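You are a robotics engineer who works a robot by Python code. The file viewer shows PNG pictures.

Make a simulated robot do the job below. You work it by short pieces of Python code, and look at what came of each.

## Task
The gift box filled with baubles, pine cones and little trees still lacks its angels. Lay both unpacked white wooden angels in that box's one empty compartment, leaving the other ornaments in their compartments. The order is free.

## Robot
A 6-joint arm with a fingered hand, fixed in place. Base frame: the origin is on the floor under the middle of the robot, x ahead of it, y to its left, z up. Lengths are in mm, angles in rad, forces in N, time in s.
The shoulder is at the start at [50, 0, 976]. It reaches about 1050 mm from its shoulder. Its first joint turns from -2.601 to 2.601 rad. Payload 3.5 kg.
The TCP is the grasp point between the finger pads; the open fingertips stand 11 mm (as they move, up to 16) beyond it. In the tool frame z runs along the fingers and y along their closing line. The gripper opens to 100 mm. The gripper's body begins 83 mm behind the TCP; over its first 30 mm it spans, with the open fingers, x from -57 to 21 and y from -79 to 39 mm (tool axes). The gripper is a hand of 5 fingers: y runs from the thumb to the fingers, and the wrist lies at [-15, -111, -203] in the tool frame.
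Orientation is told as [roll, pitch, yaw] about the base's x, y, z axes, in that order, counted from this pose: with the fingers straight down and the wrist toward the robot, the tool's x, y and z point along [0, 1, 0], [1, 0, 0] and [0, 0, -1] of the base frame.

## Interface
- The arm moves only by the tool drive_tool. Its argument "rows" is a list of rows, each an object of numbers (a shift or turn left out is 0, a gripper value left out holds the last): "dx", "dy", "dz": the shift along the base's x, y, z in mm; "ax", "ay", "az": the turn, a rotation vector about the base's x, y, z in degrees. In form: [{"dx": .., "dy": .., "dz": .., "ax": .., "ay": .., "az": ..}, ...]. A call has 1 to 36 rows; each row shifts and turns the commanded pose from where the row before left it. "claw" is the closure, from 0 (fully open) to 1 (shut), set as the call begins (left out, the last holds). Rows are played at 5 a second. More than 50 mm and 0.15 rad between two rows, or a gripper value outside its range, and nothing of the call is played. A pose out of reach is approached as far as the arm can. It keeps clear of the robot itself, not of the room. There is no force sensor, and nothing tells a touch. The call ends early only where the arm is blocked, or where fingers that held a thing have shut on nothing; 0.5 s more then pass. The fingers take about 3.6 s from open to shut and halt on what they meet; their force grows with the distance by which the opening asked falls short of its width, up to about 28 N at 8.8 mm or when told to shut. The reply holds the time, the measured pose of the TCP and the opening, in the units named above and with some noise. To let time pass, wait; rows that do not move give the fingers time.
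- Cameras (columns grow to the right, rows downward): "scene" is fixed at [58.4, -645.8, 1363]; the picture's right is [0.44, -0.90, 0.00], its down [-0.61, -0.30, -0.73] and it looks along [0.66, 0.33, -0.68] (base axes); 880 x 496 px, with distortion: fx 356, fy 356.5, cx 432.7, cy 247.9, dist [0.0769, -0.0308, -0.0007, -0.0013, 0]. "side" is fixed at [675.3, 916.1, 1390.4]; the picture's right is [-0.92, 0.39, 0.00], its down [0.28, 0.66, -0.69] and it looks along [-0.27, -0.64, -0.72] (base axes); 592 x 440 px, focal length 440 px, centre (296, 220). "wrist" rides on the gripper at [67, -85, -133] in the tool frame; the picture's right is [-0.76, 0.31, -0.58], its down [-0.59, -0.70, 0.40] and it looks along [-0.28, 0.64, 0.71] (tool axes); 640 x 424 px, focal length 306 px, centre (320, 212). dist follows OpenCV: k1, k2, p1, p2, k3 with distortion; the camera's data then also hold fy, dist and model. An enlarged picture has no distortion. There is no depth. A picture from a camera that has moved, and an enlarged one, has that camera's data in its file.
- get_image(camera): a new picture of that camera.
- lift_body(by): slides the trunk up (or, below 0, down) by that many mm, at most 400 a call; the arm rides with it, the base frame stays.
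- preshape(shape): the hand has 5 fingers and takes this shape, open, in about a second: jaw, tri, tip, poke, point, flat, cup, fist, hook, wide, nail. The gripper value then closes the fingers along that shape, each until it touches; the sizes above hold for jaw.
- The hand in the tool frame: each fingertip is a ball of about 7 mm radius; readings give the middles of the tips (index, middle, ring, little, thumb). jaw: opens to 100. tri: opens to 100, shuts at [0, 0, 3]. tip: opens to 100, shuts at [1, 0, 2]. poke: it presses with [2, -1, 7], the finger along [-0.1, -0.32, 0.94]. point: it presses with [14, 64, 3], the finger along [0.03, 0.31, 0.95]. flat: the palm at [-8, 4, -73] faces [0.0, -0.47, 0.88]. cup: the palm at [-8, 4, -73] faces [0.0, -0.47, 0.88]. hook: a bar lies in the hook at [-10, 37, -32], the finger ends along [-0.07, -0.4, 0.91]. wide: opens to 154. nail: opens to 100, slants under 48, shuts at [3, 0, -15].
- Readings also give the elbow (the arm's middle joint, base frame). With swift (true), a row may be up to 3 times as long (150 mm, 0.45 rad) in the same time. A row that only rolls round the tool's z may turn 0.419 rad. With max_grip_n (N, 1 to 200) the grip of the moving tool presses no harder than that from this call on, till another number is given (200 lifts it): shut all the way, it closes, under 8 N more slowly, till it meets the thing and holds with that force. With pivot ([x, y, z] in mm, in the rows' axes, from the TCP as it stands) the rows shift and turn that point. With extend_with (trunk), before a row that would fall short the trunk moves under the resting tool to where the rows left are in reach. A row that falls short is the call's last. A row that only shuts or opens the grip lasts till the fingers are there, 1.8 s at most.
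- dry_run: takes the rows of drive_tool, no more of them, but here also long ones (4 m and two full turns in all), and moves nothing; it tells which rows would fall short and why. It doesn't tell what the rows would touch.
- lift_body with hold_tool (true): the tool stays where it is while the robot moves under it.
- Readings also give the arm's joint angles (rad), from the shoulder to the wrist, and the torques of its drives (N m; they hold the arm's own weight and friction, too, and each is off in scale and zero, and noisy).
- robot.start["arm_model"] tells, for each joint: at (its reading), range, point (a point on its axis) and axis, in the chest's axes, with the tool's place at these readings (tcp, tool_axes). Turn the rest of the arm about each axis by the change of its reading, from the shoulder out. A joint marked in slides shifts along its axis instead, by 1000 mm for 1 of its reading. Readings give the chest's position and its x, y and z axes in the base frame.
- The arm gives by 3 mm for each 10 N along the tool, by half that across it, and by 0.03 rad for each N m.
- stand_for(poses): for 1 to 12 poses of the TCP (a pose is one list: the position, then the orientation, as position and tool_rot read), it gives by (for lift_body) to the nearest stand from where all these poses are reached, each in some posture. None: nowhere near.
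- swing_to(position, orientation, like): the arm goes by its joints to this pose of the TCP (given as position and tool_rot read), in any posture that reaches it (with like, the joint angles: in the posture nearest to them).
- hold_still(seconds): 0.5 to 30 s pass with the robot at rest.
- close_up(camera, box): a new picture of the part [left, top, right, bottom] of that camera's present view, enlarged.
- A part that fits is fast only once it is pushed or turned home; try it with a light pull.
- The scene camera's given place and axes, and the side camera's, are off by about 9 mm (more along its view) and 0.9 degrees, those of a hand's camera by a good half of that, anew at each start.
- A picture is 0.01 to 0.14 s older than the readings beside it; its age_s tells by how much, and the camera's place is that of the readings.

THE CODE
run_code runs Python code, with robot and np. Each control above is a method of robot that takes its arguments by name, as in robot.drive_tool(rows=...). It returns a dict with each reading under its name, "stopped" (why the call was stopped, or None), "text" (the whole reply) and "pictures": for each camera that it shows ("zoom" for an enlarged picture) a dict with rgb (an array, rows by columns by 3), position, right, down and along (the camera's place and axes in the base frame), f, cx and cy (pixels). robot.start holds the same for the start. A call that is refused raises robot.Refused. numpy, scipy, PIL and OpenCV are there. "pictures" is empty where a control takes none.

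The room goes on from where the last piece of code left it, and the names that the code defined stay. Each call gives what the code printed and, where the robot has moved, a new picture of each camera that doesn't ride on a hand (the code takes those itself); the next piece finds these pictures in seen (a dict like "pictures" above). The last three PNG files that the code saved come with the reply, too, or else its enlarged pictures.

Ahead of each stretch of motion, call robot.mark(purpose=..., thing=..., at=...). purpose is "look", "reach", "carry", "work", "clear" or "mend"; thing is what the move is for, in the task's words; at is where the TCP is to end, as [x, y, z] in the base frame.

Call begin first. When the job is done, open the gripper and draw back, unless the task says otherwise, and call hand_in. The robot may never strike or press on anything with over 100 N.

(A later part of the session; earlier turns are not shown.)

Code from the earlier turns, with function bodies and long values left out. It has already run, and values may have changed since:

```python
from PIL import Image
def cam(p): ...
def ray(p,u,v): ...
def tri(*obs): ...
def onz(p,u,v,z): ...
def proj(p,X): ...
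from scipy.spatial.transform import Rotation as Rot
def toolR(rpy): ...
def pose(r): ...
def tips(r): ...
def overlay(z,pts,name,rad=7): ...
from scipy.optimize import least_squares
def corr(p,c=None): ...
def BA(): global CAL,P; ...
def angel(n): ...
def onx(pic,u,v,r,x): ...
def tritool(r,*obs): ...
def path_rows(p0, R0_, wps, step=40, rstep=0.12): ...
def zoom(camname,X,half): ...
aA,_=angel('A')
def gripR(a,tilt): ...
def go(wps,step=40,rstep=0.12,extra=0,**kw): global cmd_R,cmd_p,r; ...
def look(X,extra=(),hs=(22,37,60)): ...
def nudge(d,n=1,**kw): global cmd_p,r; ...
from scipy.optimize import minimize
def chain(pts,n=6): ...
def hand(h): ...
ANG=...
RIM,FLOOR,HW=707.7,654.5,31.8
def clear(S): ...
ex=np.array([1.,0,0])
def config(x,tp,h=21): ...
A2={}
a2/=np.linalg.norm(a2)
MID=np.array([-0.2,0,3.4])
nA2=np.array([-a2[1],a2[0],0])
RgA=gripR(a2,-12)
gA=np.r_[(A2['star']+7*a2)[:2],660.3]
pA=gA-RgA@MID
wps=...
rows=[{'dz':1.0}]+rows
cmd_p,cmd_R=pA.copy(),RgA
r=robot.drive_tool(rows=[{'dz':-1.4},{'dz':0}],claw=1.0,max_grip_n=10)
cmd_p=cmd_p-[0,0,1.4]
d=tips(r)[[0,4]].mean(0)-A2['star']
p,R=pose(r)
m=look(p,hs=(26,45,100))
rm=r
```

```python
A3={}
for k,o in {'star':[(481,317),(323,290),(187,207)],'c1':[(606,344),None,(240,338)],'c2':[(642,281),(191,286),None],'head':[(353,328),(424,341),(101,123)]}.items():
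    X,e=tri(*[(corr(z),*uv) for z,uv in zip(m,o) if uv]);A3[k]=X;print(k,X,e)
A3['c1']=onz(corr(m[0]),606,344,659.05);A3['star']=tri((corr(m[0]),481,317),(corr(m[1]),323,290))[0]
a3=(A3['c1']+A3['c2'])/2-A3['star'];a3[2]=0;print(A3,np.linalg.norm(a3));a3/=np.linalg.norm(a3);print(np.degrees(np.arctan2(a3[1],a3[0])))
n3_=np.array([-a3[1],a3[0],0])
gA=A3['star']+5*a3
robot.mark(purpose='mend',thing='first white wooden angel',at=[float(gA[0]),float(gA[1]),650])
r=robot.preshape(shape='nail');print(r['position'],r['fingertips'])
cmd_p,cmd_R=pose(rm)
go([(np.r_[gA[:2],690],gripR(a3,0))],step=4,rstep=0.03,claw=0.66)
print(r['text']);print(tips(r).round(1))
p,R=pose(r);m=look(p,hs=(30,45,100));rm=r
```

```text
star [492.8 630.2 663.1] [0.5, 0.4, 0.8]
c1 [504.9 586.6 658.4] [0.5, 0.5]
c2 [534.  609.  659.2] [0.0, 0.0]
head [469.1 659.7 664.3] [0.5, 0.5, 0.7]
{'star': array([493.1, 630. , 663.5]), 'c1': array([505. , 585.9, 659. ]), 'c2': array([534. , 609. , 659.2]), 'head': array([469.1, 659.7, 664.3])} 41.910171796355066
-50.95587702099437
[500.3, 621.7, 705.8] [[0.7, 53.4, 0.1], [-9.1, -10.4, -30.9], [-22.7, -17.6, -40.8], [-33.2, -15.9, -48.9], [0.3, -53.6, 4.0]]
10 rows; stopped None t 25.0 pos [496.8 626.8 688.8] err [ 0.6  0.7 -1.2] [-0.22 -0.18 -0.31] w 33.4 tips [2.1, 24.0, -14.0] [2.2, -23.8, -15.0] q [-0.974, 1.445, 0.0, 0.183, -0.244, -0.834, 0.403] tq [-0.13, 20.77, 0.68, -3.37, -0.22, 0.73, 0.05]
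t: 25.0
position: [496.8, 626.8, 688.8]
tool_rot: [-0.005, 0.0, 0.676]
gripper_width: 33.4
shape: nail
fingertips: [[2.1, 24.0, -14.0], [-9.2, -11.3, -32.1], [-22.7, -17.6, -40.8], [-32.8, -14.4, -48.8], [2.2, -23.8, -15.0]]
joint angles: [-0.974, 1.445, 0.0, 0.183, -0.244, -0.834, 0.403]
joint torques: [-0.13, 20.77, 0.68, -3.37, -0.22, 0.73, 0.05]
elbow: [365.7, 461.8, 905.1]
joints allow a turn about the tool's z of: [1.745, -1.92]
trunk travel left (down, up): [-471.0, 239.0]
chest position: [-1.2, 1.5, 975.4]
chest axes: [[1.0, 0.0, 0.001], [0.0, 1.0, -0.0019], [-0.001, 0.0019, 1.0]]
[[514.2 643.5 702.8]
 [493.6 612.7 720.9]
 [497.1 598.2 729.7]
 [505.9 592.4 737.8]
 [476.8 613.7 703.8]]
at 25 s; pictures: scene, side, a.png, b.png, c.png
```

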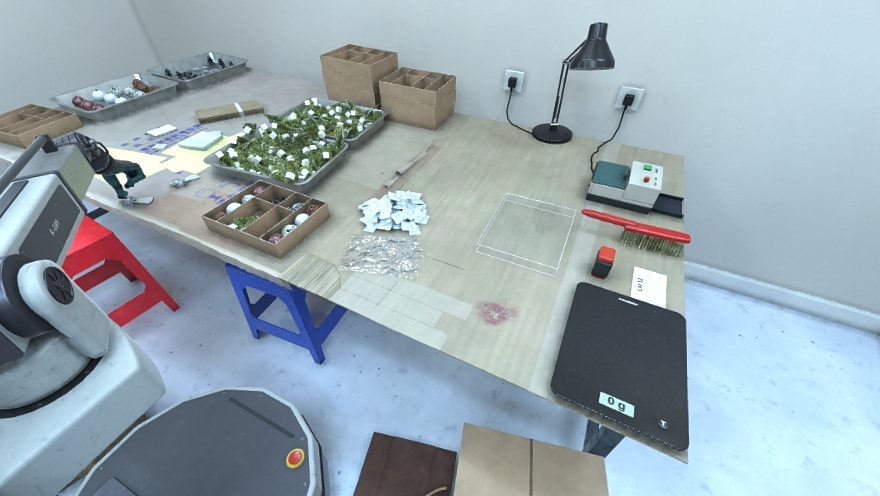

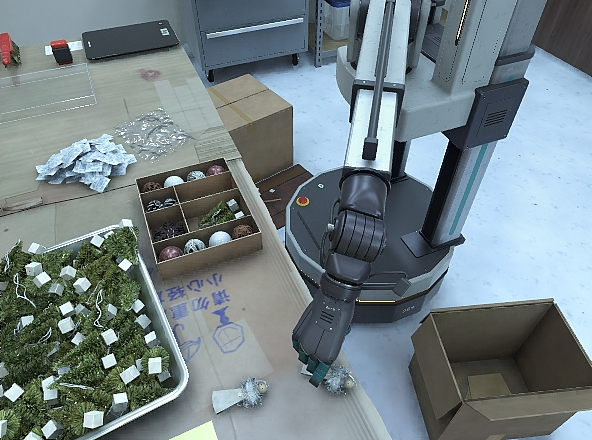

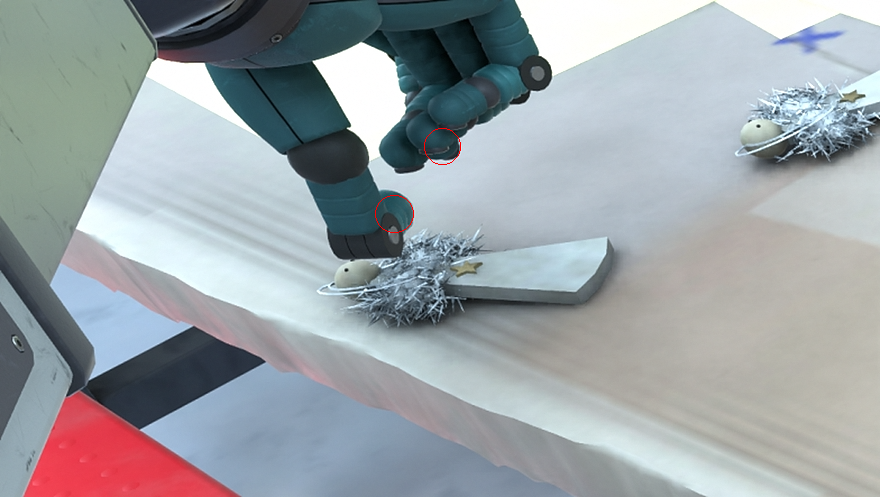

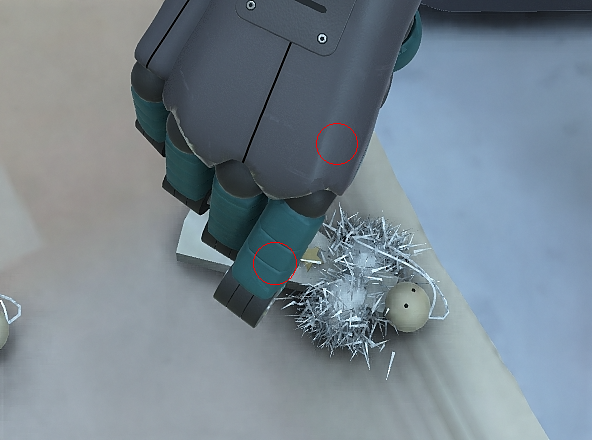

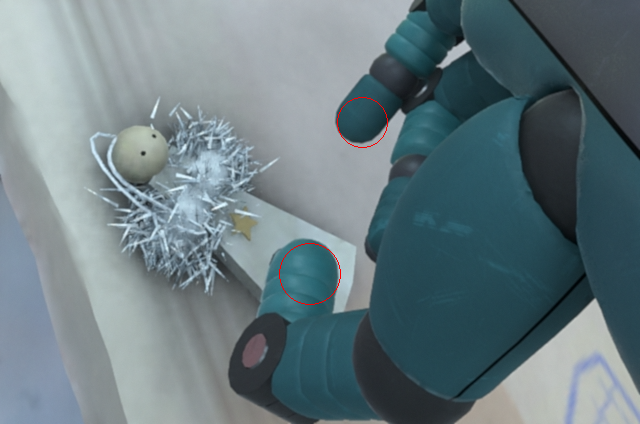

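```python
print('thumb IP',onx(m[2],255,349,rm,11),onx(m[0],393,238,rm,-7))
print('thumb MCP',onx(m[0],328,152,rm,1))
print('index DIP',onx(m[2],392,75,rm,3),'PIP',onx(m[1],241,304,rm,5),onx(m[1],241,304,rm,3))
u1=zoom('wrist',p+R@[0,5,-25],100);Image.fromarray(u1['rgb']).save('a.png')
u2=zoom('scene',p+R@[0,-10,-20],16);Image.fromarray(u2['rgb']).save('b.png')
```

```text
thumb IP [ 11.  -46.6 -20.4] [ -7.  -47.  -18.7]
thumb MCP [  1.  -37.5 -51.2]
index DIP [  3.   37.6 -22.4] PIP [  5.   58.3 -55.2] [  3.   53.3 -42.8]
at 25 s; pictures: a.png, b.png
```

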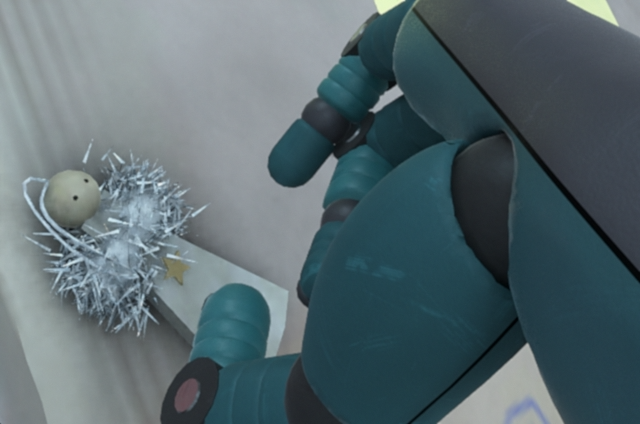

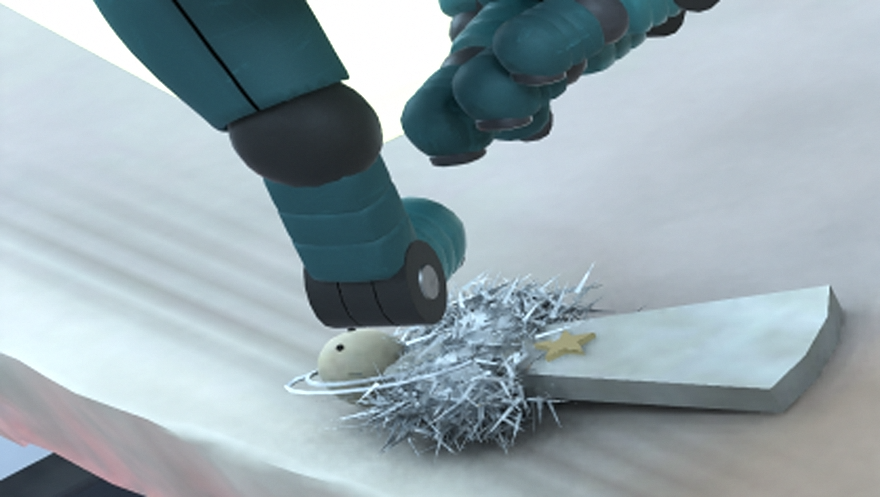

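```python
cur=tips(r)[[0,4]].mean(0);tgt=np.r_[(A3['star']+3.5*a3)[:2],658.6]
print((tgt-cur).round(1))
robot.mark(purpose='reach',thing='first white wooden angel',at=(np.array(r['position'])+tgt-cur).round(1).tolist())
go([(cmd_p+tgt-cur,cmd_R)],step=9)
d=tips(r)[[0,4]].mean(0)-A3['star'];print(d@a3,d@n3_,tips(r)[[0,4]].round(1),r['fingertips'])
m=look(tgt,[A3['star']]);rm=r
```

```text
[ -0.2  -1.3 -44.7]
7 rows; stopped None t 26.7 pos [499.1 624.9 644.5] err [ 3.   0.1 -0.8] [-0.15 -0.27 -0.31] w 34.0 tips [2.1, 24.0, -14.0] [2.2, -23.8, -15.0] q [-0.97, 1.379, 0.0, 0.19, -0.258, -0.768, 0.421] tq [-0.97, 20.14, 0.76, -4.53, -0.12, 0.55, 0.07]
5.518430785495853 1.5305110351302378 [[516.4 641.6 658.5]
 [479.1 611.8 659.4]] [[2.1, 24.0, -14.0], [-9.2, -11.3, -32.1], [-22.7, -17.6, -40.8], [-32.8, -14.4, -48.8], [2.2, -23.8, -15.0]]
at 27 s; pictures: scene, side, a.png, b.png, c.png
```

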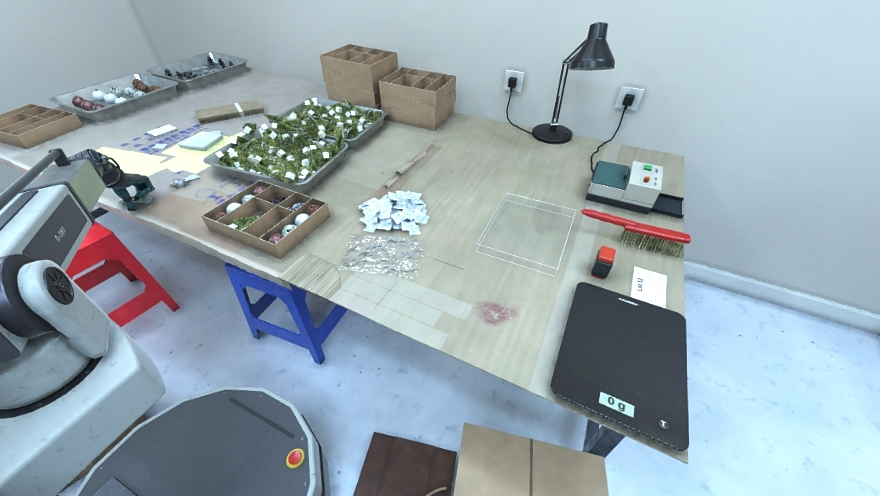

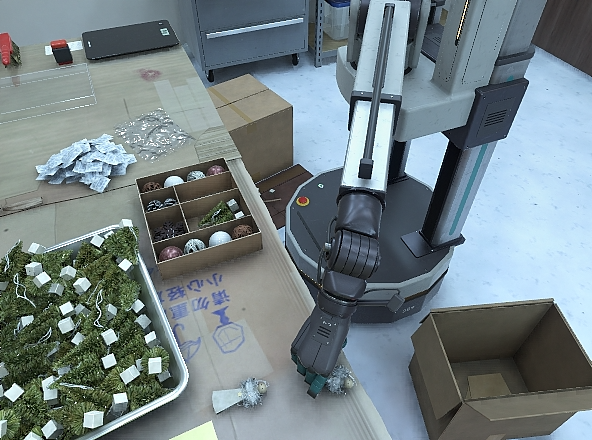

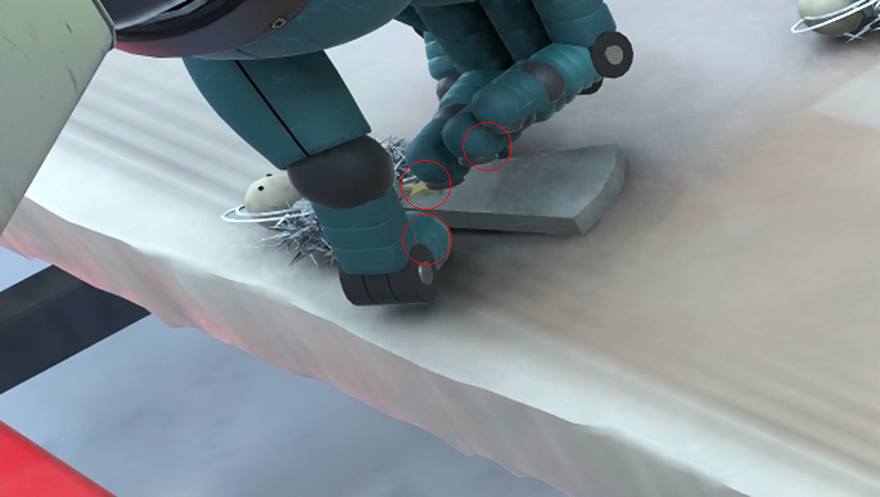

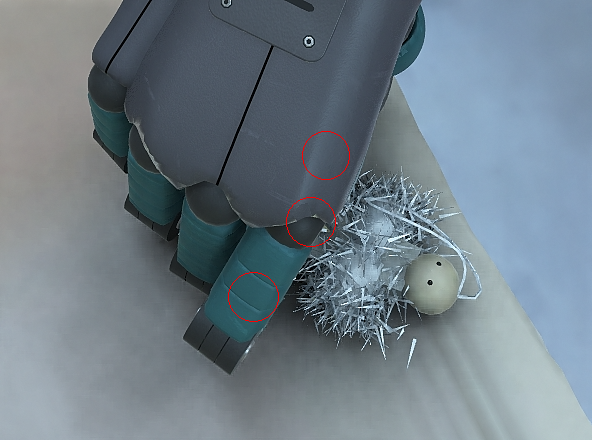

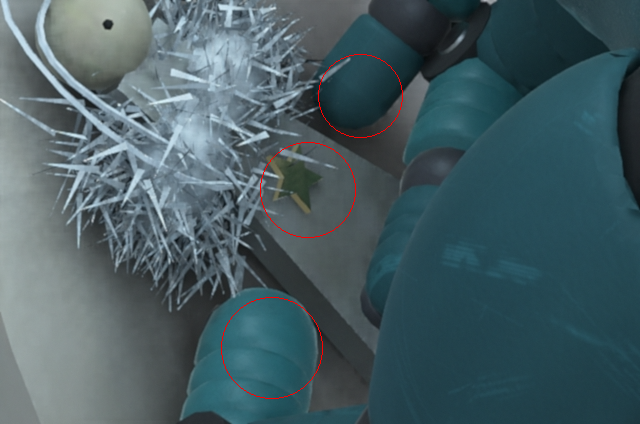

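```python
d=-3.8*a3-1.0*n3_
r=robot.drive_tool(rows=[dict(dx=d[0],dy=d[1],dz=0),dict(dz=-1.3)]);cmd_p=cmd_p+d+[0,0,-1.3]
print(r['text'],np.array(r['position'])-cmd_p)
d=tips(r)[[0,4]].mean(0)-A3['star'];print(d@a3,d@n3_,tips(r)[[0,4]].round(1))
m=look(tgt,[A3['star']]);rm=r
```

```text
t: 27.3
position: [495.1, 627.3, 643.7]
tool_rot: [-0.004, -0.008, 0.679]
gripper_width: 33.5
shape: nail
fingertips: [[2.1, 24.0, -14.0], [-9.2, -11.3, -32.1], [-22.7, -17.6, -40.8], [-32.8, -14.4, -48.8], [1.7, -24.7, -15.5]]
joint angles: [-0.977, 1.379, 0.0, 0.188, -0.264, -0.768, 0.431]
joint torques: [-2.45, 16.94, 0.74, -3.14, 0.21, 0.35, 0.02]
elbow: [362.5, 465.2, 865.6]
joints allow a turn about the tool's z of: [1.571, -1.92]
trunk travel left (down, up): [-471.0, 239.0]
chest position: [-1.3, 1.2, 975.5]
chest axes: [[1.0, -0.0001, 0.0011], [0.0001, 1.0, -0.0016], [-0.0011, 0.0016, 1.0]] [ 2.20349977  0.1765039  -0.3109312 ]
1.3966978316698178 -0.6105860632941668 [[512.3 644.  657.9]
 [474.7 613.1 659. ]]
at 27 s; pictures: scene, side, a.png, b.png, c.png
```

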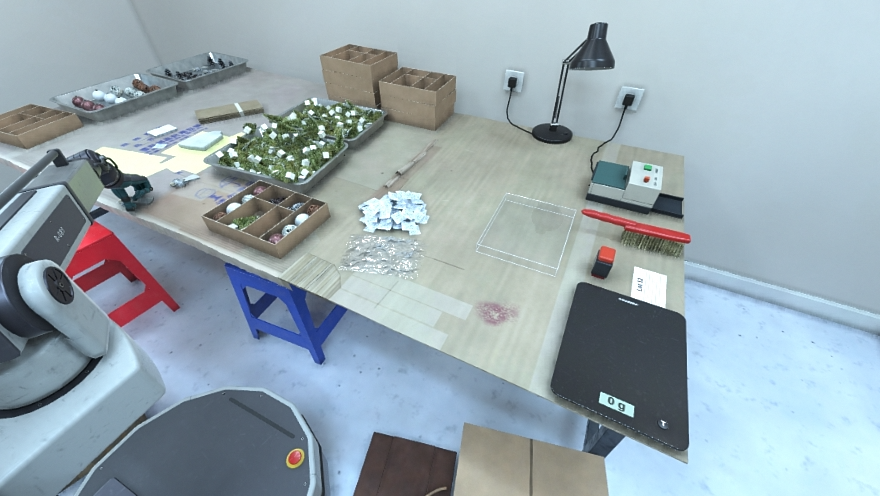

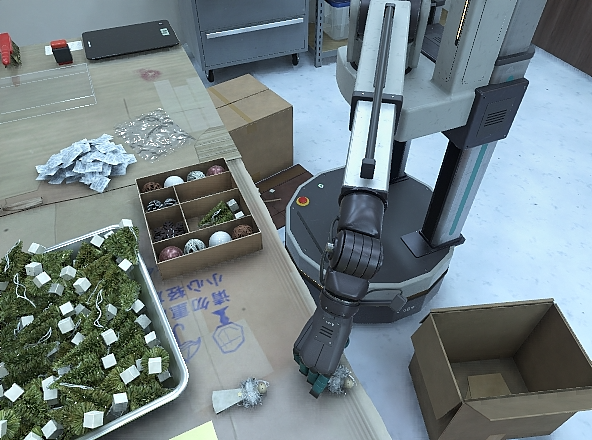

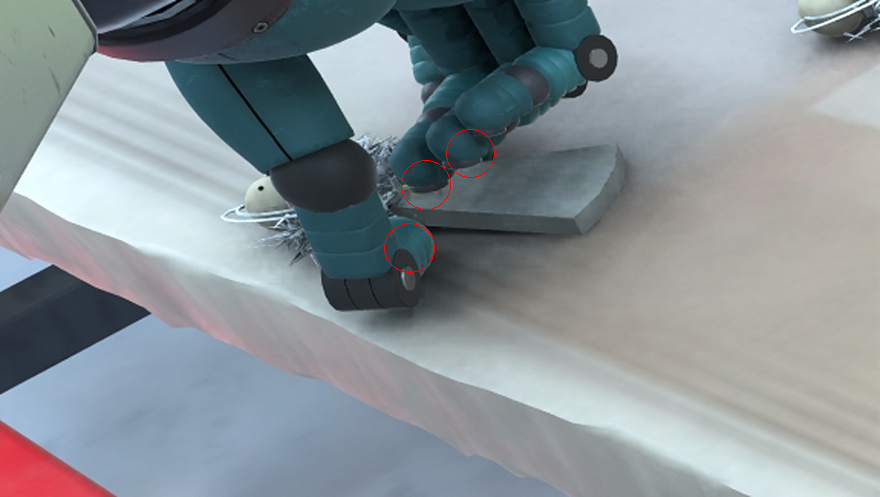

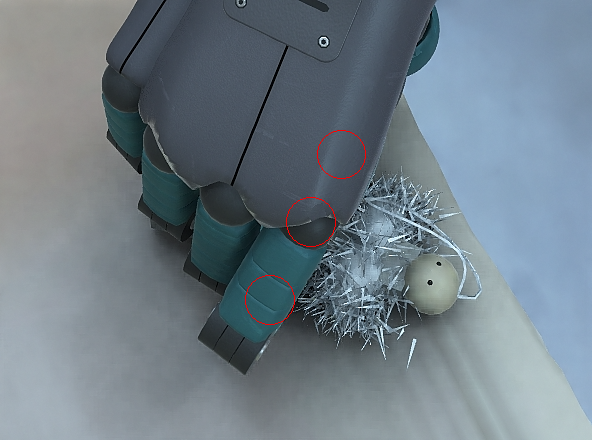

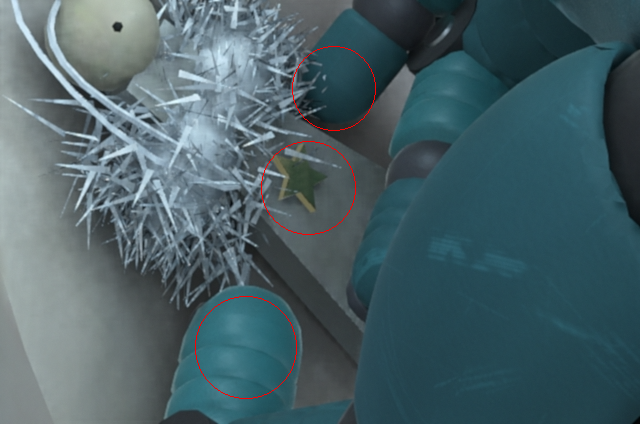

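```python
r=robot.drive_tool(rows=[{'dz':0}],claw=1.0,max_grip_n=4.5)
print(r['t'],r['position'],r['gripper_width'],r['fingertips'],r['joint torques'])
d=tips(r)[[0,4]].mean(0)-A3['star'];print(d@a3,d@n3_,tips(r)[[0,4]].round(1))
gap=np.linalg.norm(np.subtract(r['fingertips'][0],r['fingertips'][4]));print('gap',gap)
g1=robot.close_up(camera='wrist',box=[215,215,395,335])['pictures']['zoom']
if 31<gap<38.5:
    robot.mark(purpose='carry',thing='first white wooden angel',at=[570,136,700])
    r=robot.drive_tool(rows=[{'dz':4},{'dz':8},{'dz':8},{'dz':4}]);cmd_p=cmd_p+[0,0,24]
    print(r['stopped'],r['t'],r['position'],r['gripper_width'],r['fingertips'],r['joint torques'])
m=look(tips(r)[[0,4]].mean(0),hs=(22,37,80));rm=r
```

```text
29.0 [495.0, 628.2, 643.8] 15.4 [[2.5, 14.6, -15.5], [-7.7, -15.5, -38.4], [-23.1, -17.9, -46.2], [-31.9, -17.0, -54.6], [3.4, -16.2, -15.2]] [0.19, 20.32, 0.68, -4.16, -0.2, 0.59, 0.01]
-0.4338646149210881 -0.466118849789007 [[504.7 639.4 659.3]
 [480.2 620.7 659. ]]
gap 30.814606925936925
at 29 s; pictures: scene, side, a.png, b.png, c.png
```

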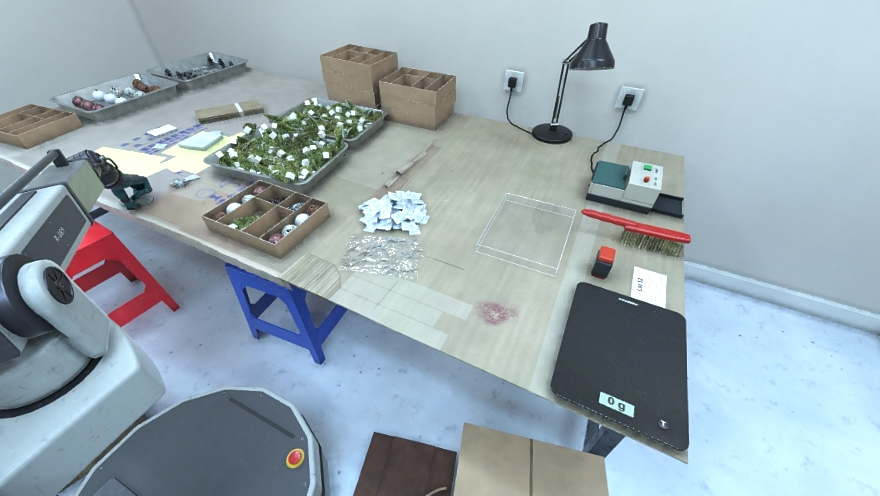

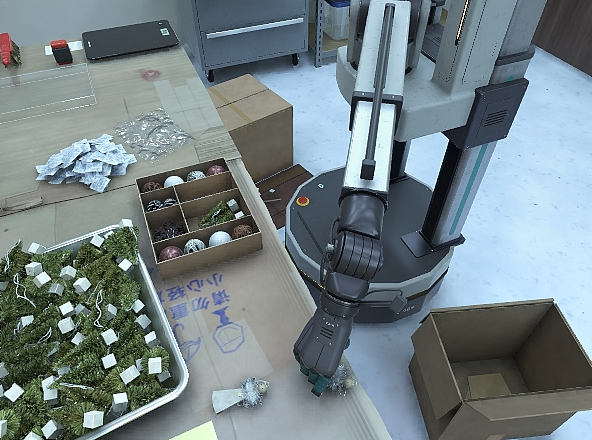

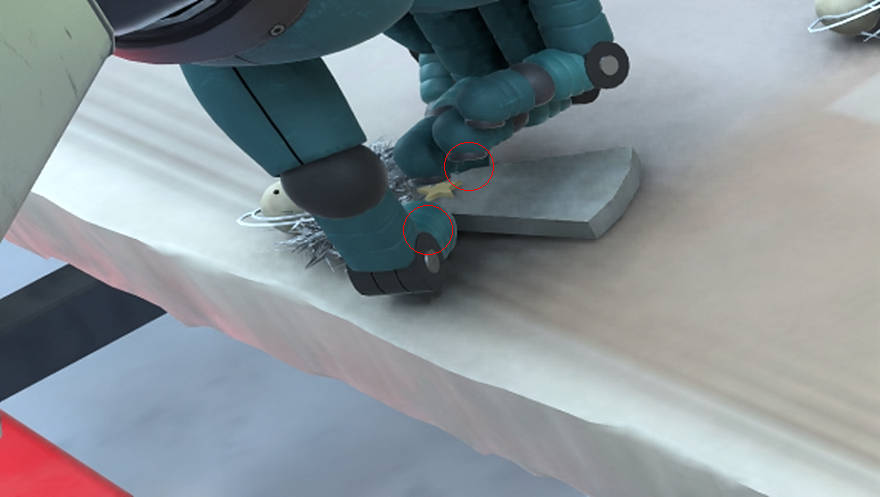

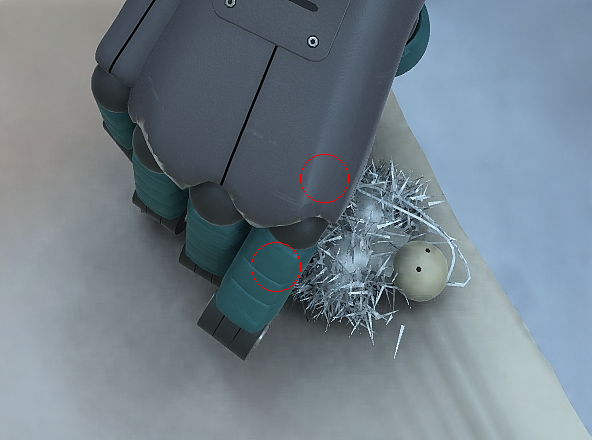

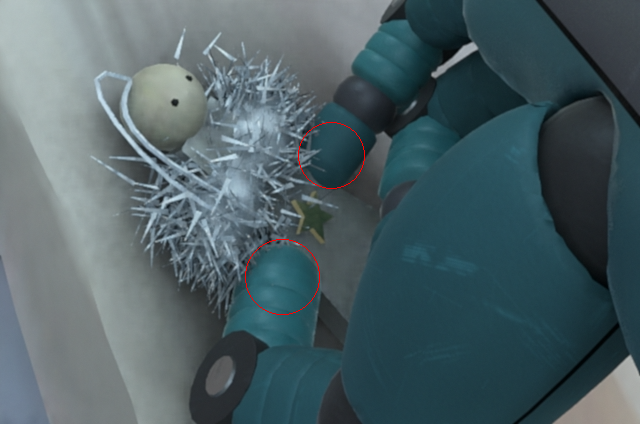

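```python
robot.mark(purpose='carry',thing='first white wooden angel',at=[570,136,700])
r=robot.drive_tool(rows=[{'dz':4},{'dz':8},{'dz':8},{'dz':4}]);cmd_p=cmd_p+[0,0,24]
print(r['stopped'],r['t'],r['position'],r['gripper_width'],r['fingertips'],r['joint torques'])
m=look(tips(r)[[0,4]].mean(0),hs=(22,37,80));rm=r
```

```text
None 30.3 [494.3, 626.7, 666.1] 15.9 [[3.8, 15.7, -14.2], [-8.9, -14.6, -41.7], [-23.4, -19.2, -49.7], [-32.7, -17.0, -56.9], [3.3, -17.0, -15.5]] [-0.77, 20.71, 0.7, -3.91, -0.26, 0.78, 0.1]
at 30 s; pictures: scene, side, a.png, b.png, c.png
```

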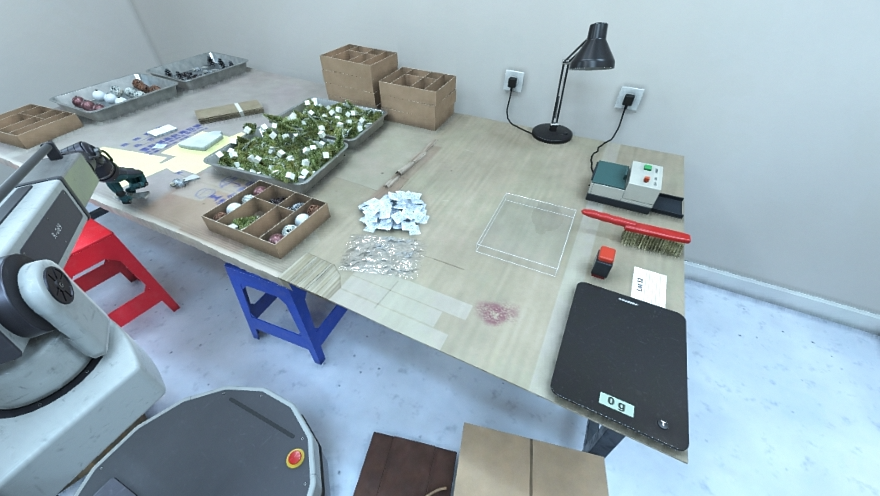

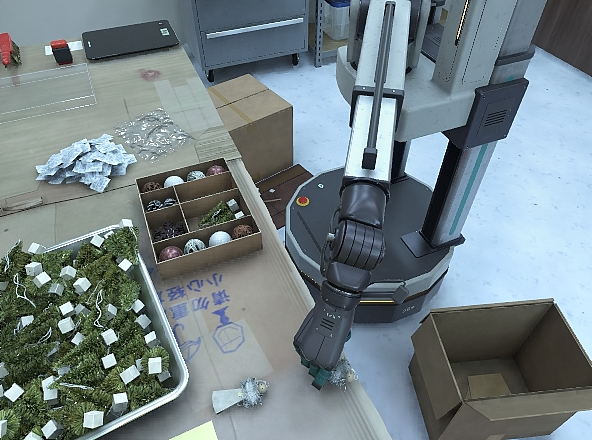

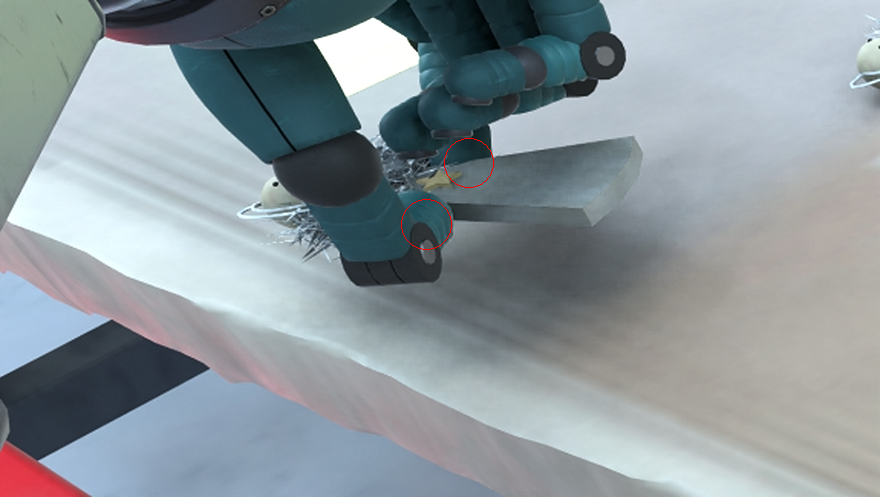

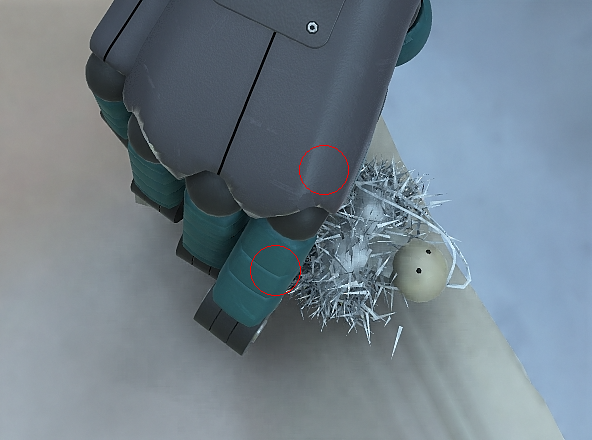

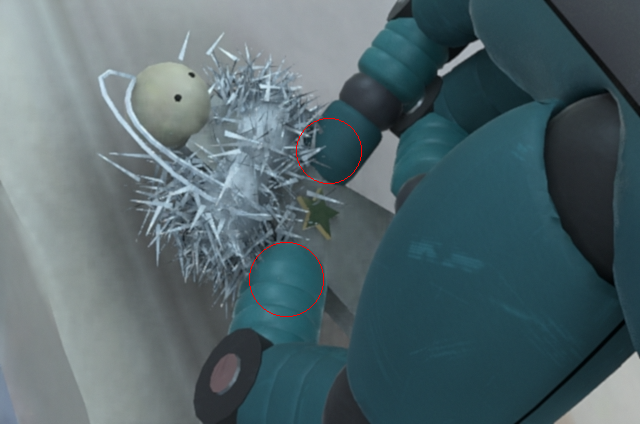

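```python
AM={'star':(0,0,4.6),'head':(-37.5,0,.8),'c1':(42.4,-18.7,3.5),'c2':(42.4,18.7,3.5)}
def fit_angel(obs,p0,a0):
    Ra0=np.array([a0,[-a0[1],a0[0],0],[0,0,1]]).T;cs=[corr(o[1]) for o in obs]
    def res(x):
        Ra=Rot.from_rotvec(x[3:]).as_matrix()@Ra0
        return np.concatenate([proj(c,x[:3]+Ra@AM[o[0]])-o[2:] for o,c in zip(obs,cs)])
    s=least_squares(res,np.r_[p0,0,0,0]);print('fit',s.fun.round(1))
    return s.x[:3],Rot.from_rotvec(s.x[3:]).as_matrix()@Ra0
pa_,Ra_=fit_angel([('head',m[2],171,101),('head',m[1],420,272),('star',m[2],318,213),('star',m[0],438,181),('c1',m[0],585,209),('c2',m[0],634,137)],A3['star']+[0,0,20],a3)
p,R=pose(rm);pa_t,Ra_t=R.T@(pa_-p),R.T@Ra_;print(pa_t.round(1),Ra_t.round(2))
def hand_nail(h):
    k=h-24
    return np.vstack([chain([(3,-h,-15.3,8),(2,-47-.95*k,-19.7,9.3),(1,-37.5-.3*k,-51,12),(-3,-33,-90,15)],9),chain([(3,h,-14.3,7),(3,37.6+k,-22.4,7),(4,53+.8*k,-43,9.3),(8,29,-74,10)],7),
      chain([(-9,-12,-35,7.5),(-9,2,-29,7.5),(-11,22,-33,9.5),(-11,29,-74,10)]),chain([(-23,-18,-43,7.5),(-25,-4,-33,7.5),(-28,18,-35,9.5),(-28,27,-76,10)]),
      chain([(-33,-16,-50,7),(-38,-4,-43,7),(-44,13,-45,10.5),(-46,20,-80,12),(-44,-40,-120,14),(-15,-80,-165,40)])])
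ANG2=ANG+[6,0,0,0]
def config2(x,h=20):
    Rw=(Rot.from_euler('z',x[4],degrees=True)*Rot.from_euler('x',x[2],degrees=True)*Rot.from_euler('y',x[3],degrees=True)).as_matrix();Rt=Rw@gripR(ex,0)
    tcp=np.array([0,x[0],x[1]])-Rt@[3,0,-15];H=hand_nail(h)
    return np.c_[H[:,:3]@Rt.T+tcp,H[:,3]],np.c_[(ANG2[:,:3]@Ra_t.T+pa_t)@Rt.T+tcp,ANG2[:,3]],Rt@Ra_t,tcp,Rt
np.set_printoptions(suppress=True)
sols={}
for lean in (-40,0,20,30,38):
  for yw in (-15,0,15):
    def con(x):
        H,A=config2([*x,lean,yw])[:2];return np.r_[clear(H)-1.5,clear(A)-3]
    s=minimize(lambda x:x[1],[0,720,0],constraints={'type':'ineq','fun':con},bounds=[(-20,20),(660,740),(-15,15)],method='SLSQP')
    H,A,Ra,_,_=config2([*s.x,lean,yw]);sols[lean,yw]=s.x
    print(lean,yw,s.x.round(1),'gap',((A[:,2]-A[:,3]).min()-FLOOR).round(1),'axis',Ra[:,0].round(2),round(con(s.x).min(),2))
```

```text
fit [-2.   0.8  2.7  1.5  5.9 -1.4  1.4  1.  -0.3  1.5 -0.9  1.3]
[  3.1  -2.1 -14.9] [[-1.   -0.02 -0.05]
 [-0.02  1.    0.02]
 [ 0.05  0.02 -1.  ]]
-40 -15 [  1.1 713.8  -2.6] gap 28.5 axis [ 0.77 -0.2   0.61] 0.0
-40 0 [ -0.1 713.8  -3.3] gap 28.6 axis [0.79 0.02 0.61] -0.0
-40 15 [ -0.7 713.3  -4.2] gap 28.1 axis [0.76 0.23 0.61] -0.0
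0 -15 [  1.5 713.2  -3.2] gap 46.9 axis [ 0.96 -0.28 -0.05] -0.0
0 0 [ -0.1 713.2  -4.1] gap 46.7 axis [ 1.   -0.02 -0.04] 0.0
0 15 [ -1.4 712.6  -5.3] gap 46.1 axis [ 0.97  0.24 -0.04] 0.0
20 -15 [  3.3 713.8  -2.5] gap 38.8 axis [ 0.88 -0.27 -0.38] -0.0
20 0 [ -0.1 713.4  -4.1] gap 38.1 axis [ 0.92 -0.04 -0.38] 0.0
20 15 [ -1.6 713.   -5. ] gap 37.5 axis [ 0.9   0.19 -0.38] -0.0
30 -15 [  2.8 713.9  -2.9] gap 32.6 axis [ 0.8  -0.26 -0.54] 0.0
30 0 [ -3.  713.4  -5.5] gap 31.8 axis [ 0.84 -0.07 -0.54] 0.0
30 15 [-11.4 712.7 -11.8] gap 30.1 axis [ 0.85  0.09 -0.52] 0.0
38 -15 [  2.4 714.1  -3.2] gap 28.1 axis [ 0.72 -0.25 -0.65] 0.0
38 0 [ -3.6 713.7  -5.7] gap 27.7 axis [ 0.76 -0.08 -0.65] -0.0
38 15 [-10.5 713.3  -9.6] gap 26.7 axis [ 0.77  0.07 -0.64] 0.0
at 30 s; pictures: none, as the robot has not moved
```

```python
YC=135.7
H,A,Ra,tcp,Rt=config2([-1.0,713.6,-4.0,33,-3]);print(clear(H).min(),clear(A).min())
relA=tcp+[558,YC,0];print(relA)
def slerp(Ra_,Rb_,t): return Rot.from_rotvec(t*Rot.from_matrix(Rb_@Ra_.T).as_rotvec()).as_matrix()@Ra_
cmd_p=cmd_p+[1.5,0,-0.8]
wps=[(cmd_p+[8,-25,38],slerp(cmd_R,Rt,.06)),(np.array([545,420,745]),slerp(cmd_R,Rt,.5)),(relA+[0,60,52],slerp(cmd_R,Rt,.95)),(relA+[0,8,42],Rt),(relA+[0,0,22],Rt)]
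rows=path_rows(cmd_p,cmd_R,wps,36,.1)
q,Rq=cmd_p.copy(),cmd_R.copy()
for w in rows:
    q=q+[w['dx'],w['dy'],w['dz']];Rq=Rot.from_rotvec(np.radians([w['ax'],w['ay'],w['az']])).as_matrix()@Rq
    Aw=(ANG2[:,:3]@Ra_t.T+pa_t)@Rq.T+q;print(q.round(0),(Aw[:,2]-ANG2[:,3]).min().round(0),end='; ')
print(robot.dry_run(rows=rows)['text'])
```

```text
1.1065838317426486 4.8427432306990355
[552.30228222 134.00572721 699.42064891]
[496. 621. 679.] 683.0; [501. 607. 701.] 705.0; [508. 582. 715.] 719.0; [518. 551. 725.] 729.0; [528. 516. 734.] 735.0; [537. 479. 740.] 739.0; [543. 442. 744.] 741.0; [546. 406. 746.] 742.0; [548. 371. 747.] 741.0; [549. 336. 749.] 741.0; [551. 300. 750.] 740.0; [551. 264. 751.] 740.0; [552. 228. 751.] 739.0; [552. 193. 751.] 738.0; [552. 154. 746.] 732.0; [552. 138. 735.] 721.0; [552. 134. 721.] 707.0; would fall short: row 13, 14, 15, 16, 17 (row 13: the arm would meet the robot's body; short by 10.0 mm and 0.017 rad; no clear posture reaches the last pose from here; it does with the tool turned by [0.297, -0.401, -0.175] rad about the base axes; with extend_with the robot looks for a place from which the rows are in reach)
fingertips at the last pose, as now bent (base frame): [[558.0, 151.0, 734.0], [581.0, 122.0, 753.0], [597.0, 116.0, 751.0], [609.0, 117.0, 753.0], [556.0, 119.0, 737.0]]
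at 30 s; pictures: scene, side
```

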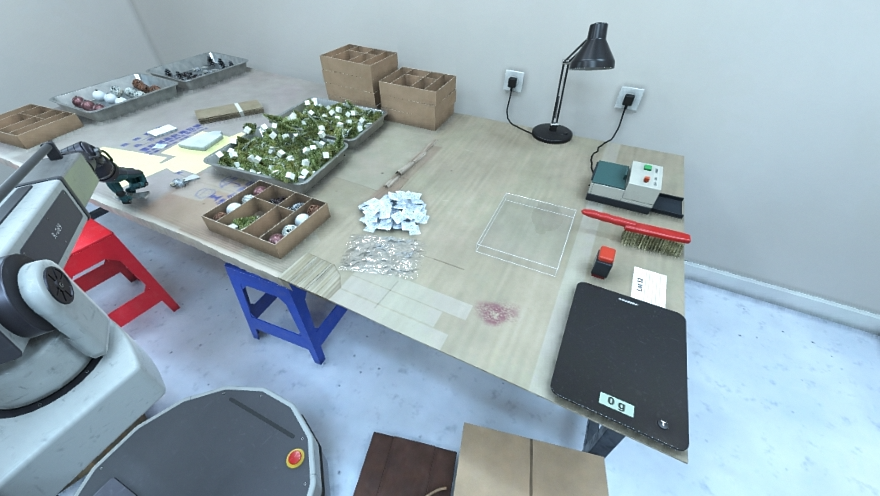

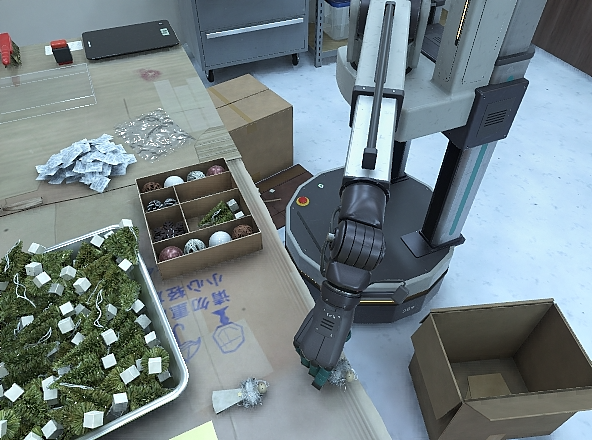

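```python
def rowto(p0,R0_,p1,R1):
    return dict(zip(('dx','dy','dz','ax','ay','az'),map(float,np.r_[np.subtract(p1,p0),np.degrees(Rot.from_matrix(R1@R0_.T).as_rotvec())])))
for lean,yw in [(-45,0),(-35,0),(-25,0),(-15,0),(0,0),(10,0),(18,0),(10,-14),(18,-14),(26,-14),(33,-14),(-45,14),(-35,14)]:
    _,_,_,tcp,Rt=config2([0,713.5,-4,lean,yw]);q=tcp+[565,YC,0]
    o=robot.dry_run(rows=[{'dz':50},rowto(cmd_p+[0,0,50],cmd_R,q+[0,0,45],Rt),{'dz':-45}])
    print(lean,yw,o['text'].split('\n')[0][:260])
```

```text
-45 0 would fall short: row 2, 3 (row 2: joint 3 at its end (1 is at the shoulder); short by 248.0 mm and 0.593 rad; the last pose is in reach with the trunk moved by 200.0 mm; with extend_with the robot looks for a place from which the rows are in reach)
-35 0 would fall short: row 2, 3 (row 2: joint 3 at its end (1 is at the shoulder); short by 227.0 mm and 0.489 rad; the last pose is in reach with the trunk moved by 150.0 mm; with extend_with the robot looks for a place from which the rows are in reach)
-25 0 would fall short: row 2, 3 (row 2: joint 3 at its end (1 is at the shoulder); short by 198.0 mm and 0.384 rad; the last pose is in reach with the trunk moved by 100.0 mm; with extend_with the robot looks for a place from which the rows are in reach)
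-15 0 would fall short: row 2 (row 2: joint 3 at its end (1 is at the shoulder); short by 113.0 mm and 0.209 rad; another posture of the arm reaches the last pose; with extend_with the robot looks for a place from which the rows are in reach)
0 0 every row is in reach
10 0 would fall short: row 2, 3 (row 2: the arm would meet the robot's body; short by 48.0 mm and 0.087 rad; another posture of the arm reaches the last pose; with extend_with the robot looks for a place from which the rows are in reach)
18 0 would fall short: row 2, 3 (row 2: the arm would meet the robot's body; short by 77.0 mm and 0.14 rad; the last pose is in reach with the trunk moved by 100.0 mm; with extend_with the robot looks for a place from which the rows are in reach)
10 -14 every row is in reach
18 -14 would fall short: row 2, 3 (row 2: the arm would meet the robot's body; short by 18.0 mm and 0.035 rad; the last pose is in reach with the trunk moved by 50.0 mm; with extend_with the robot looks for a place from which the rows are in reach)
26 -14 would fall short: row 2, 3 (row 2: the arm would meet the robot's body; short by 27.0 mm and 0.035 rad; the last pose is in reach with the trunk moved by 100.0 mm; with extend_with the robot looks for a place from which the rows are in reach)
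33 -14 would fall short: row 2, 3 (row 2: the arm would meet the robot's body; short by 32.0 mm and 0.052 rad; the last pose is in reach with the trunk moved by 200.0 mm; with extend_with the robot looks for a place from which the rows are in reach)
-45 14 would fall short: row 2, 3 (row 2: joint 3 at its end (1 is at the shoulder); short by 251.0 mm and 0.698 rad; the last pose is in reach with the trunk moved by 150.0 mm; with extend_with the robot looks for a place from which the rows are in reach)
-35 14 would fall short: row 2, 3 (row 2: joint 3 at its end (1 is at the shoulder); short by 224.0 mm and 0.576 rad; the last pose is in reach with the trunk moved by 100.0 mm; with extend_with the robot looks for a place from which the rows are in reach)
at 30 s; pictures: scene, side
```

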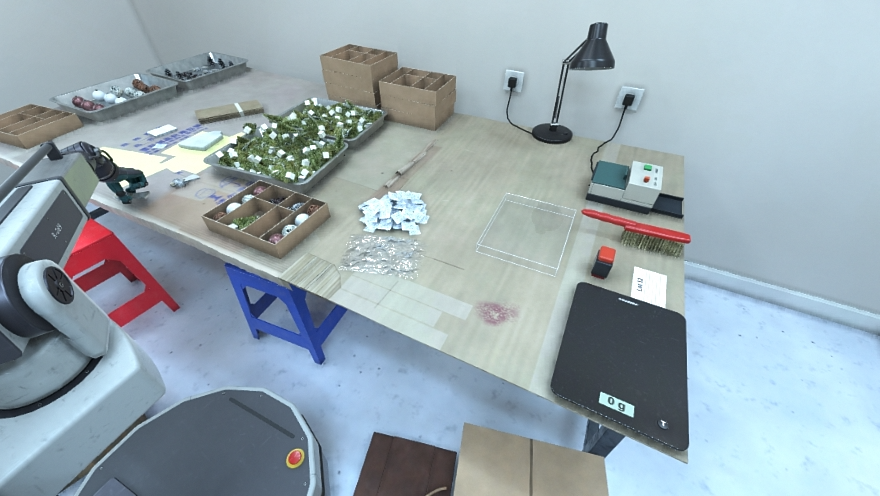

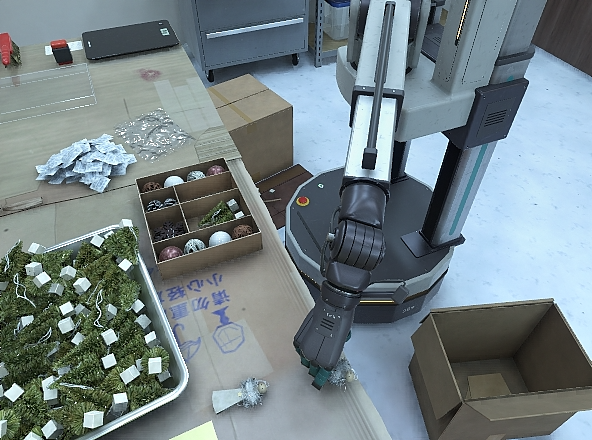

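```python
robot.mark(purpose='carry',thing='first white wooden angel',at=[556,136,699])
r=robot.lift_body(by=100);print(r['text'])
cmd_p,cmd_R=pose(r)
ok=None
for lean,yw in [(25,-8),(22,-8),(20,-8),(18,-8),(15,-8),(10,-8)]:
    H,A,Ra,tcp,Rt=config2([1.0,713.8,-3.3,lean,yw]);relA=tcp+[558,YC,0]
    wps=[(np.array([540,400,762]),slerp(cmd_R,Rt,.5)),(relA+[0,65,52],slerp(cmd_R,Rt,.9)),(relA+[0,10,41],slerp(cmd_R,Rt,.97)),(relA+[0,0,20],Rt)]
    rows=path_rows(cmd_p,cmd_R,wps,38,.1)
    o=robot.dry_run(rows=rows+[{'dz':-21}])
    if o['text'].startswith('every'): ok=(lean,yw);break
print(ok,relA,clear(H).min(),clear(A).min())
if ok and r['gripper_width']>13 and r['stopped'] is None:
    go(wps,38,.1)
    m=look(tips(r)[[0,4]].mean(0)-[0,0,15],hs=(35,45,190));rm=r
```

```text
t: 32.0
position: [492.9, 626.3, 766.1]
tool_rot: [-0.006, -0.003, 0.68]
gripper_width: 15.9
shape: nail
fingertips: [[3.8, 15.7, -14.2], [-8.9, -14.6, -41.7], [-23.4, -19.2, -49.7], [-32.7, -17.0, -56.9], [3.3, -17.0, -15.5]]
joint angles: [-0.977, 1.414, 0.0, 0.183, -0.253, -0.805, 0.417]
joint torques: [-0.3, 21.38, 0.73, -3.68, -0.12, 0.58, 0.02]
elbow: [359.0, 462.0, 983.4]
trunk travel left (down, up): [-571.0, 139.0]
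chest position: [-1.7, 2.6, 1073.4]
chest axes: [[1.0, 0.0, 0.001], [0.0, 1.0, -0.002], [-0.001, 0.002, 1.0]]
(18, -8) [556.11354192 136.08196512 698.63229388] 1.6006615904910149 4.377743118297246
16 rows; stopped None t 35.6 pos [555.1 134.4 720. ] err [-1.  -1.7  1.4] [-0.05  0.63  0.35] w 15.2 tips [3.3, 14.7, -15.2] [3.2, -15.3, -14.9] q [-0.044, 1.3, 0.0, 0.113, 0.634, -1.506, -1.384] tq [-0.76, 18.03, 0.61, -6.59, 0.83, -0.26, 0.08]
at 36 s; pictures: scene, side, a.png, b.png, c.png
```

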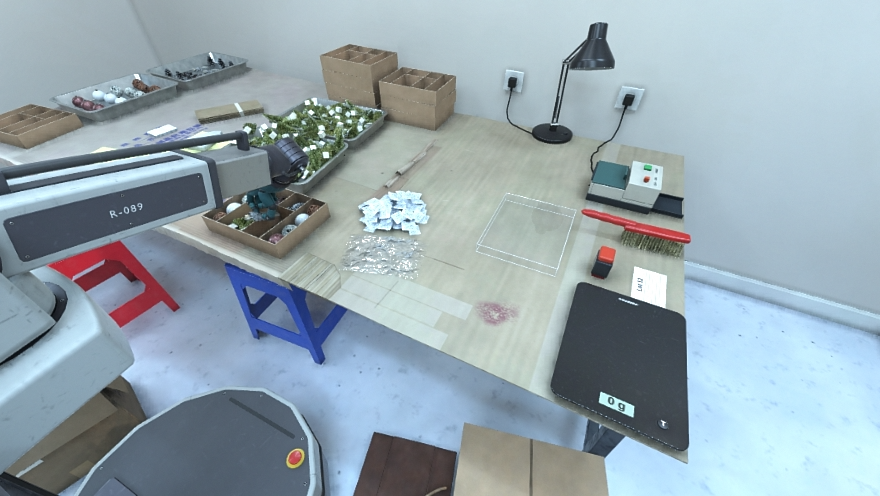

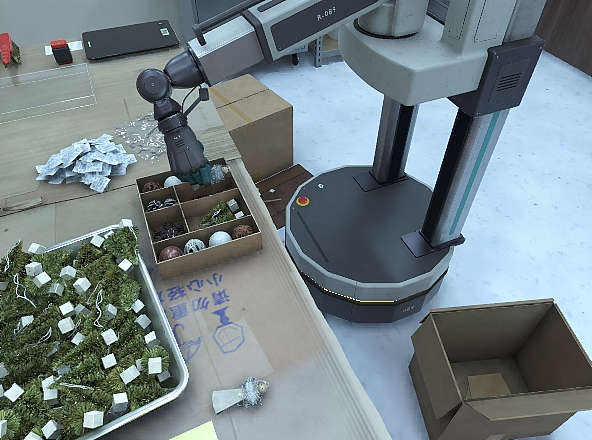

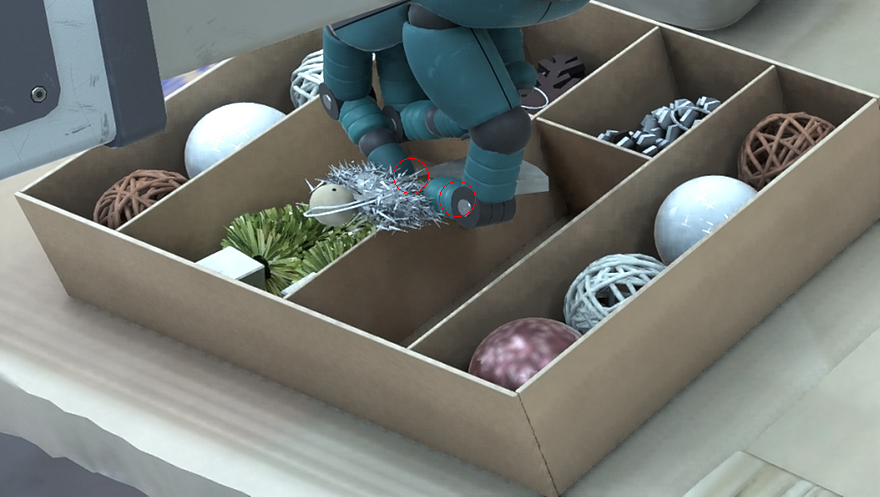

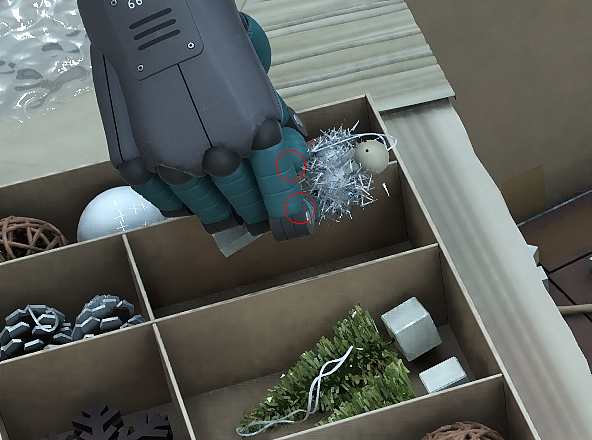

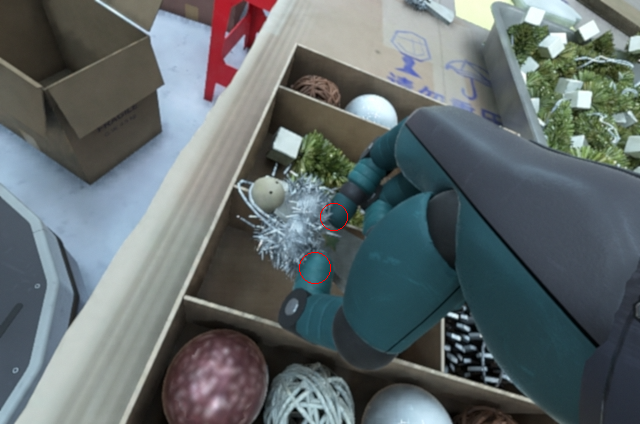

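```python
for k,uv in {'E near-right':(183,296),'E far-right':(443,373),'box near-left top':(296,45)}.items():
    print(k,P[k].round(1),proj(corr(m[2]),P[k]).round(1),onz(corr(m[2]),*uv,707.7))
print(tri((corr(m[2]),183,296),(corr(m[0]),405,348)),tri((corr(m[2]),443,373),(corr(m[1]),124,232)))
p,R=pose(rm)
print('pred head',(p+R@(pa_t+Ra_t@AM['head'])).round(1),tri((corr(m[2]),267,193),(corr(m[1]),371,156),(corr(m[0]),333,205)),tri((corr(m[1]),371,156),(corr(m[0]),333,205)))
for k in ('c1','c2'):
    X=p+R@(pa_t+Ra_t@AM[k]);print(k,X.round(1),proj(corr(m[0]),X).round(0),proj(corr(m[1]),X).round(0))
print('thumb IP',onx(m[2],291,306,rm,11),onx(m[0],466,208,rm,11),'index DIP',tritool(rm,(m[2],352,192),(m[0],378,142)),'PIP',onx(m[0],327,101,rm,13))
print(tips(rm)[[0,4]].round(1))
def clr(dp,h=18.5):
    p,R=pose(r);H=hand_nail(h);H=np.c_[H[:,:3]@R.T+p+dp-[0,YC,0],H[:,3]];A=np.c_[(ANG2[:,:3]@Ra_t.T+pa_t)@R.T+p+dp-[0,YC,0],ANG2[:,3]]
    c=clear(H);return c[:18].min().round(1),c[27:48].min().round(1),c[48:].min().round(1),(HW-np.abs(A[:,1])-A[:,3]).round(1),A[:,1].round(1)
for dy in (0,2,4): print(dy,clr(np.array([0,dy,-21.5])))
```

```text
E near-right [500.3 102.9 708.1] [180.7 285.8] [503.1  99.  707.7]
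E far-right [635.5 103.  707.7] [438.4 363.7] [638.1  99.2 707.7]
box near-left top [498.8 318.1 707.8] [293.4  38.6] [502.9 311.4 707.7]
(array([501.1, 100.9, 708. ]), [2.8, 2.8]) (array([637. ,  99.9, 706.9]), [1.6, 1.6])
pred head [522.6 139.1 749.5] (array([521.7, 143. , 748.3]), [2.3, 0.5, 1.9]) (array([520.8, 143.9, 749.1]), [0.6, 0.6])
c1 [594.4 107.7 724.8] [561. 175.] [206. 189.]
c2 [599.6 144.6 721.5] [505. 150.] [215. 246.]
thumb IP [ 11.  -39.1 -22.7] [ 11.  -32.2 -18.5] index DIP (array([  5.8,  27.2, -26.1]), [2.0, 2.0]) PIP [ 13.   51.9 -37.6]
[[558.9 149.6 734.5]
 [554.9 119.9 736. ]]
0 (np.float64(1.4), np.float64(3.1), np.float64(11.7), array([20.5,  9.7, 10.2, 21.1,  2.9, 22.2, 14.3]), array([  3.3,   9.1,  -8.6,   6.2, -24.4,  -5.6, -13.5]))
2 (np.float64(1.8), np.float64(2.3), np.float64(10.6), array([18.5,  7.7, 12.2, 19.1,  4.9, 24.2, 16.3]), array([  5.3,  11.1,  -6.6,   8.2, -22.4,  -3.6, -11.5]))
4 (np.float64(2.1), np.float64(1.3), np.float64(9.7), array([16.5,  5.7, 14.2, 17.1,  6.9, 26.2, 18.3]), array([  7.3,  13.1,  -4.6,  10.2, -20.4,  -1.6,  -9.5]))
at 36 s; pictures: none, as the robot has not moved
```

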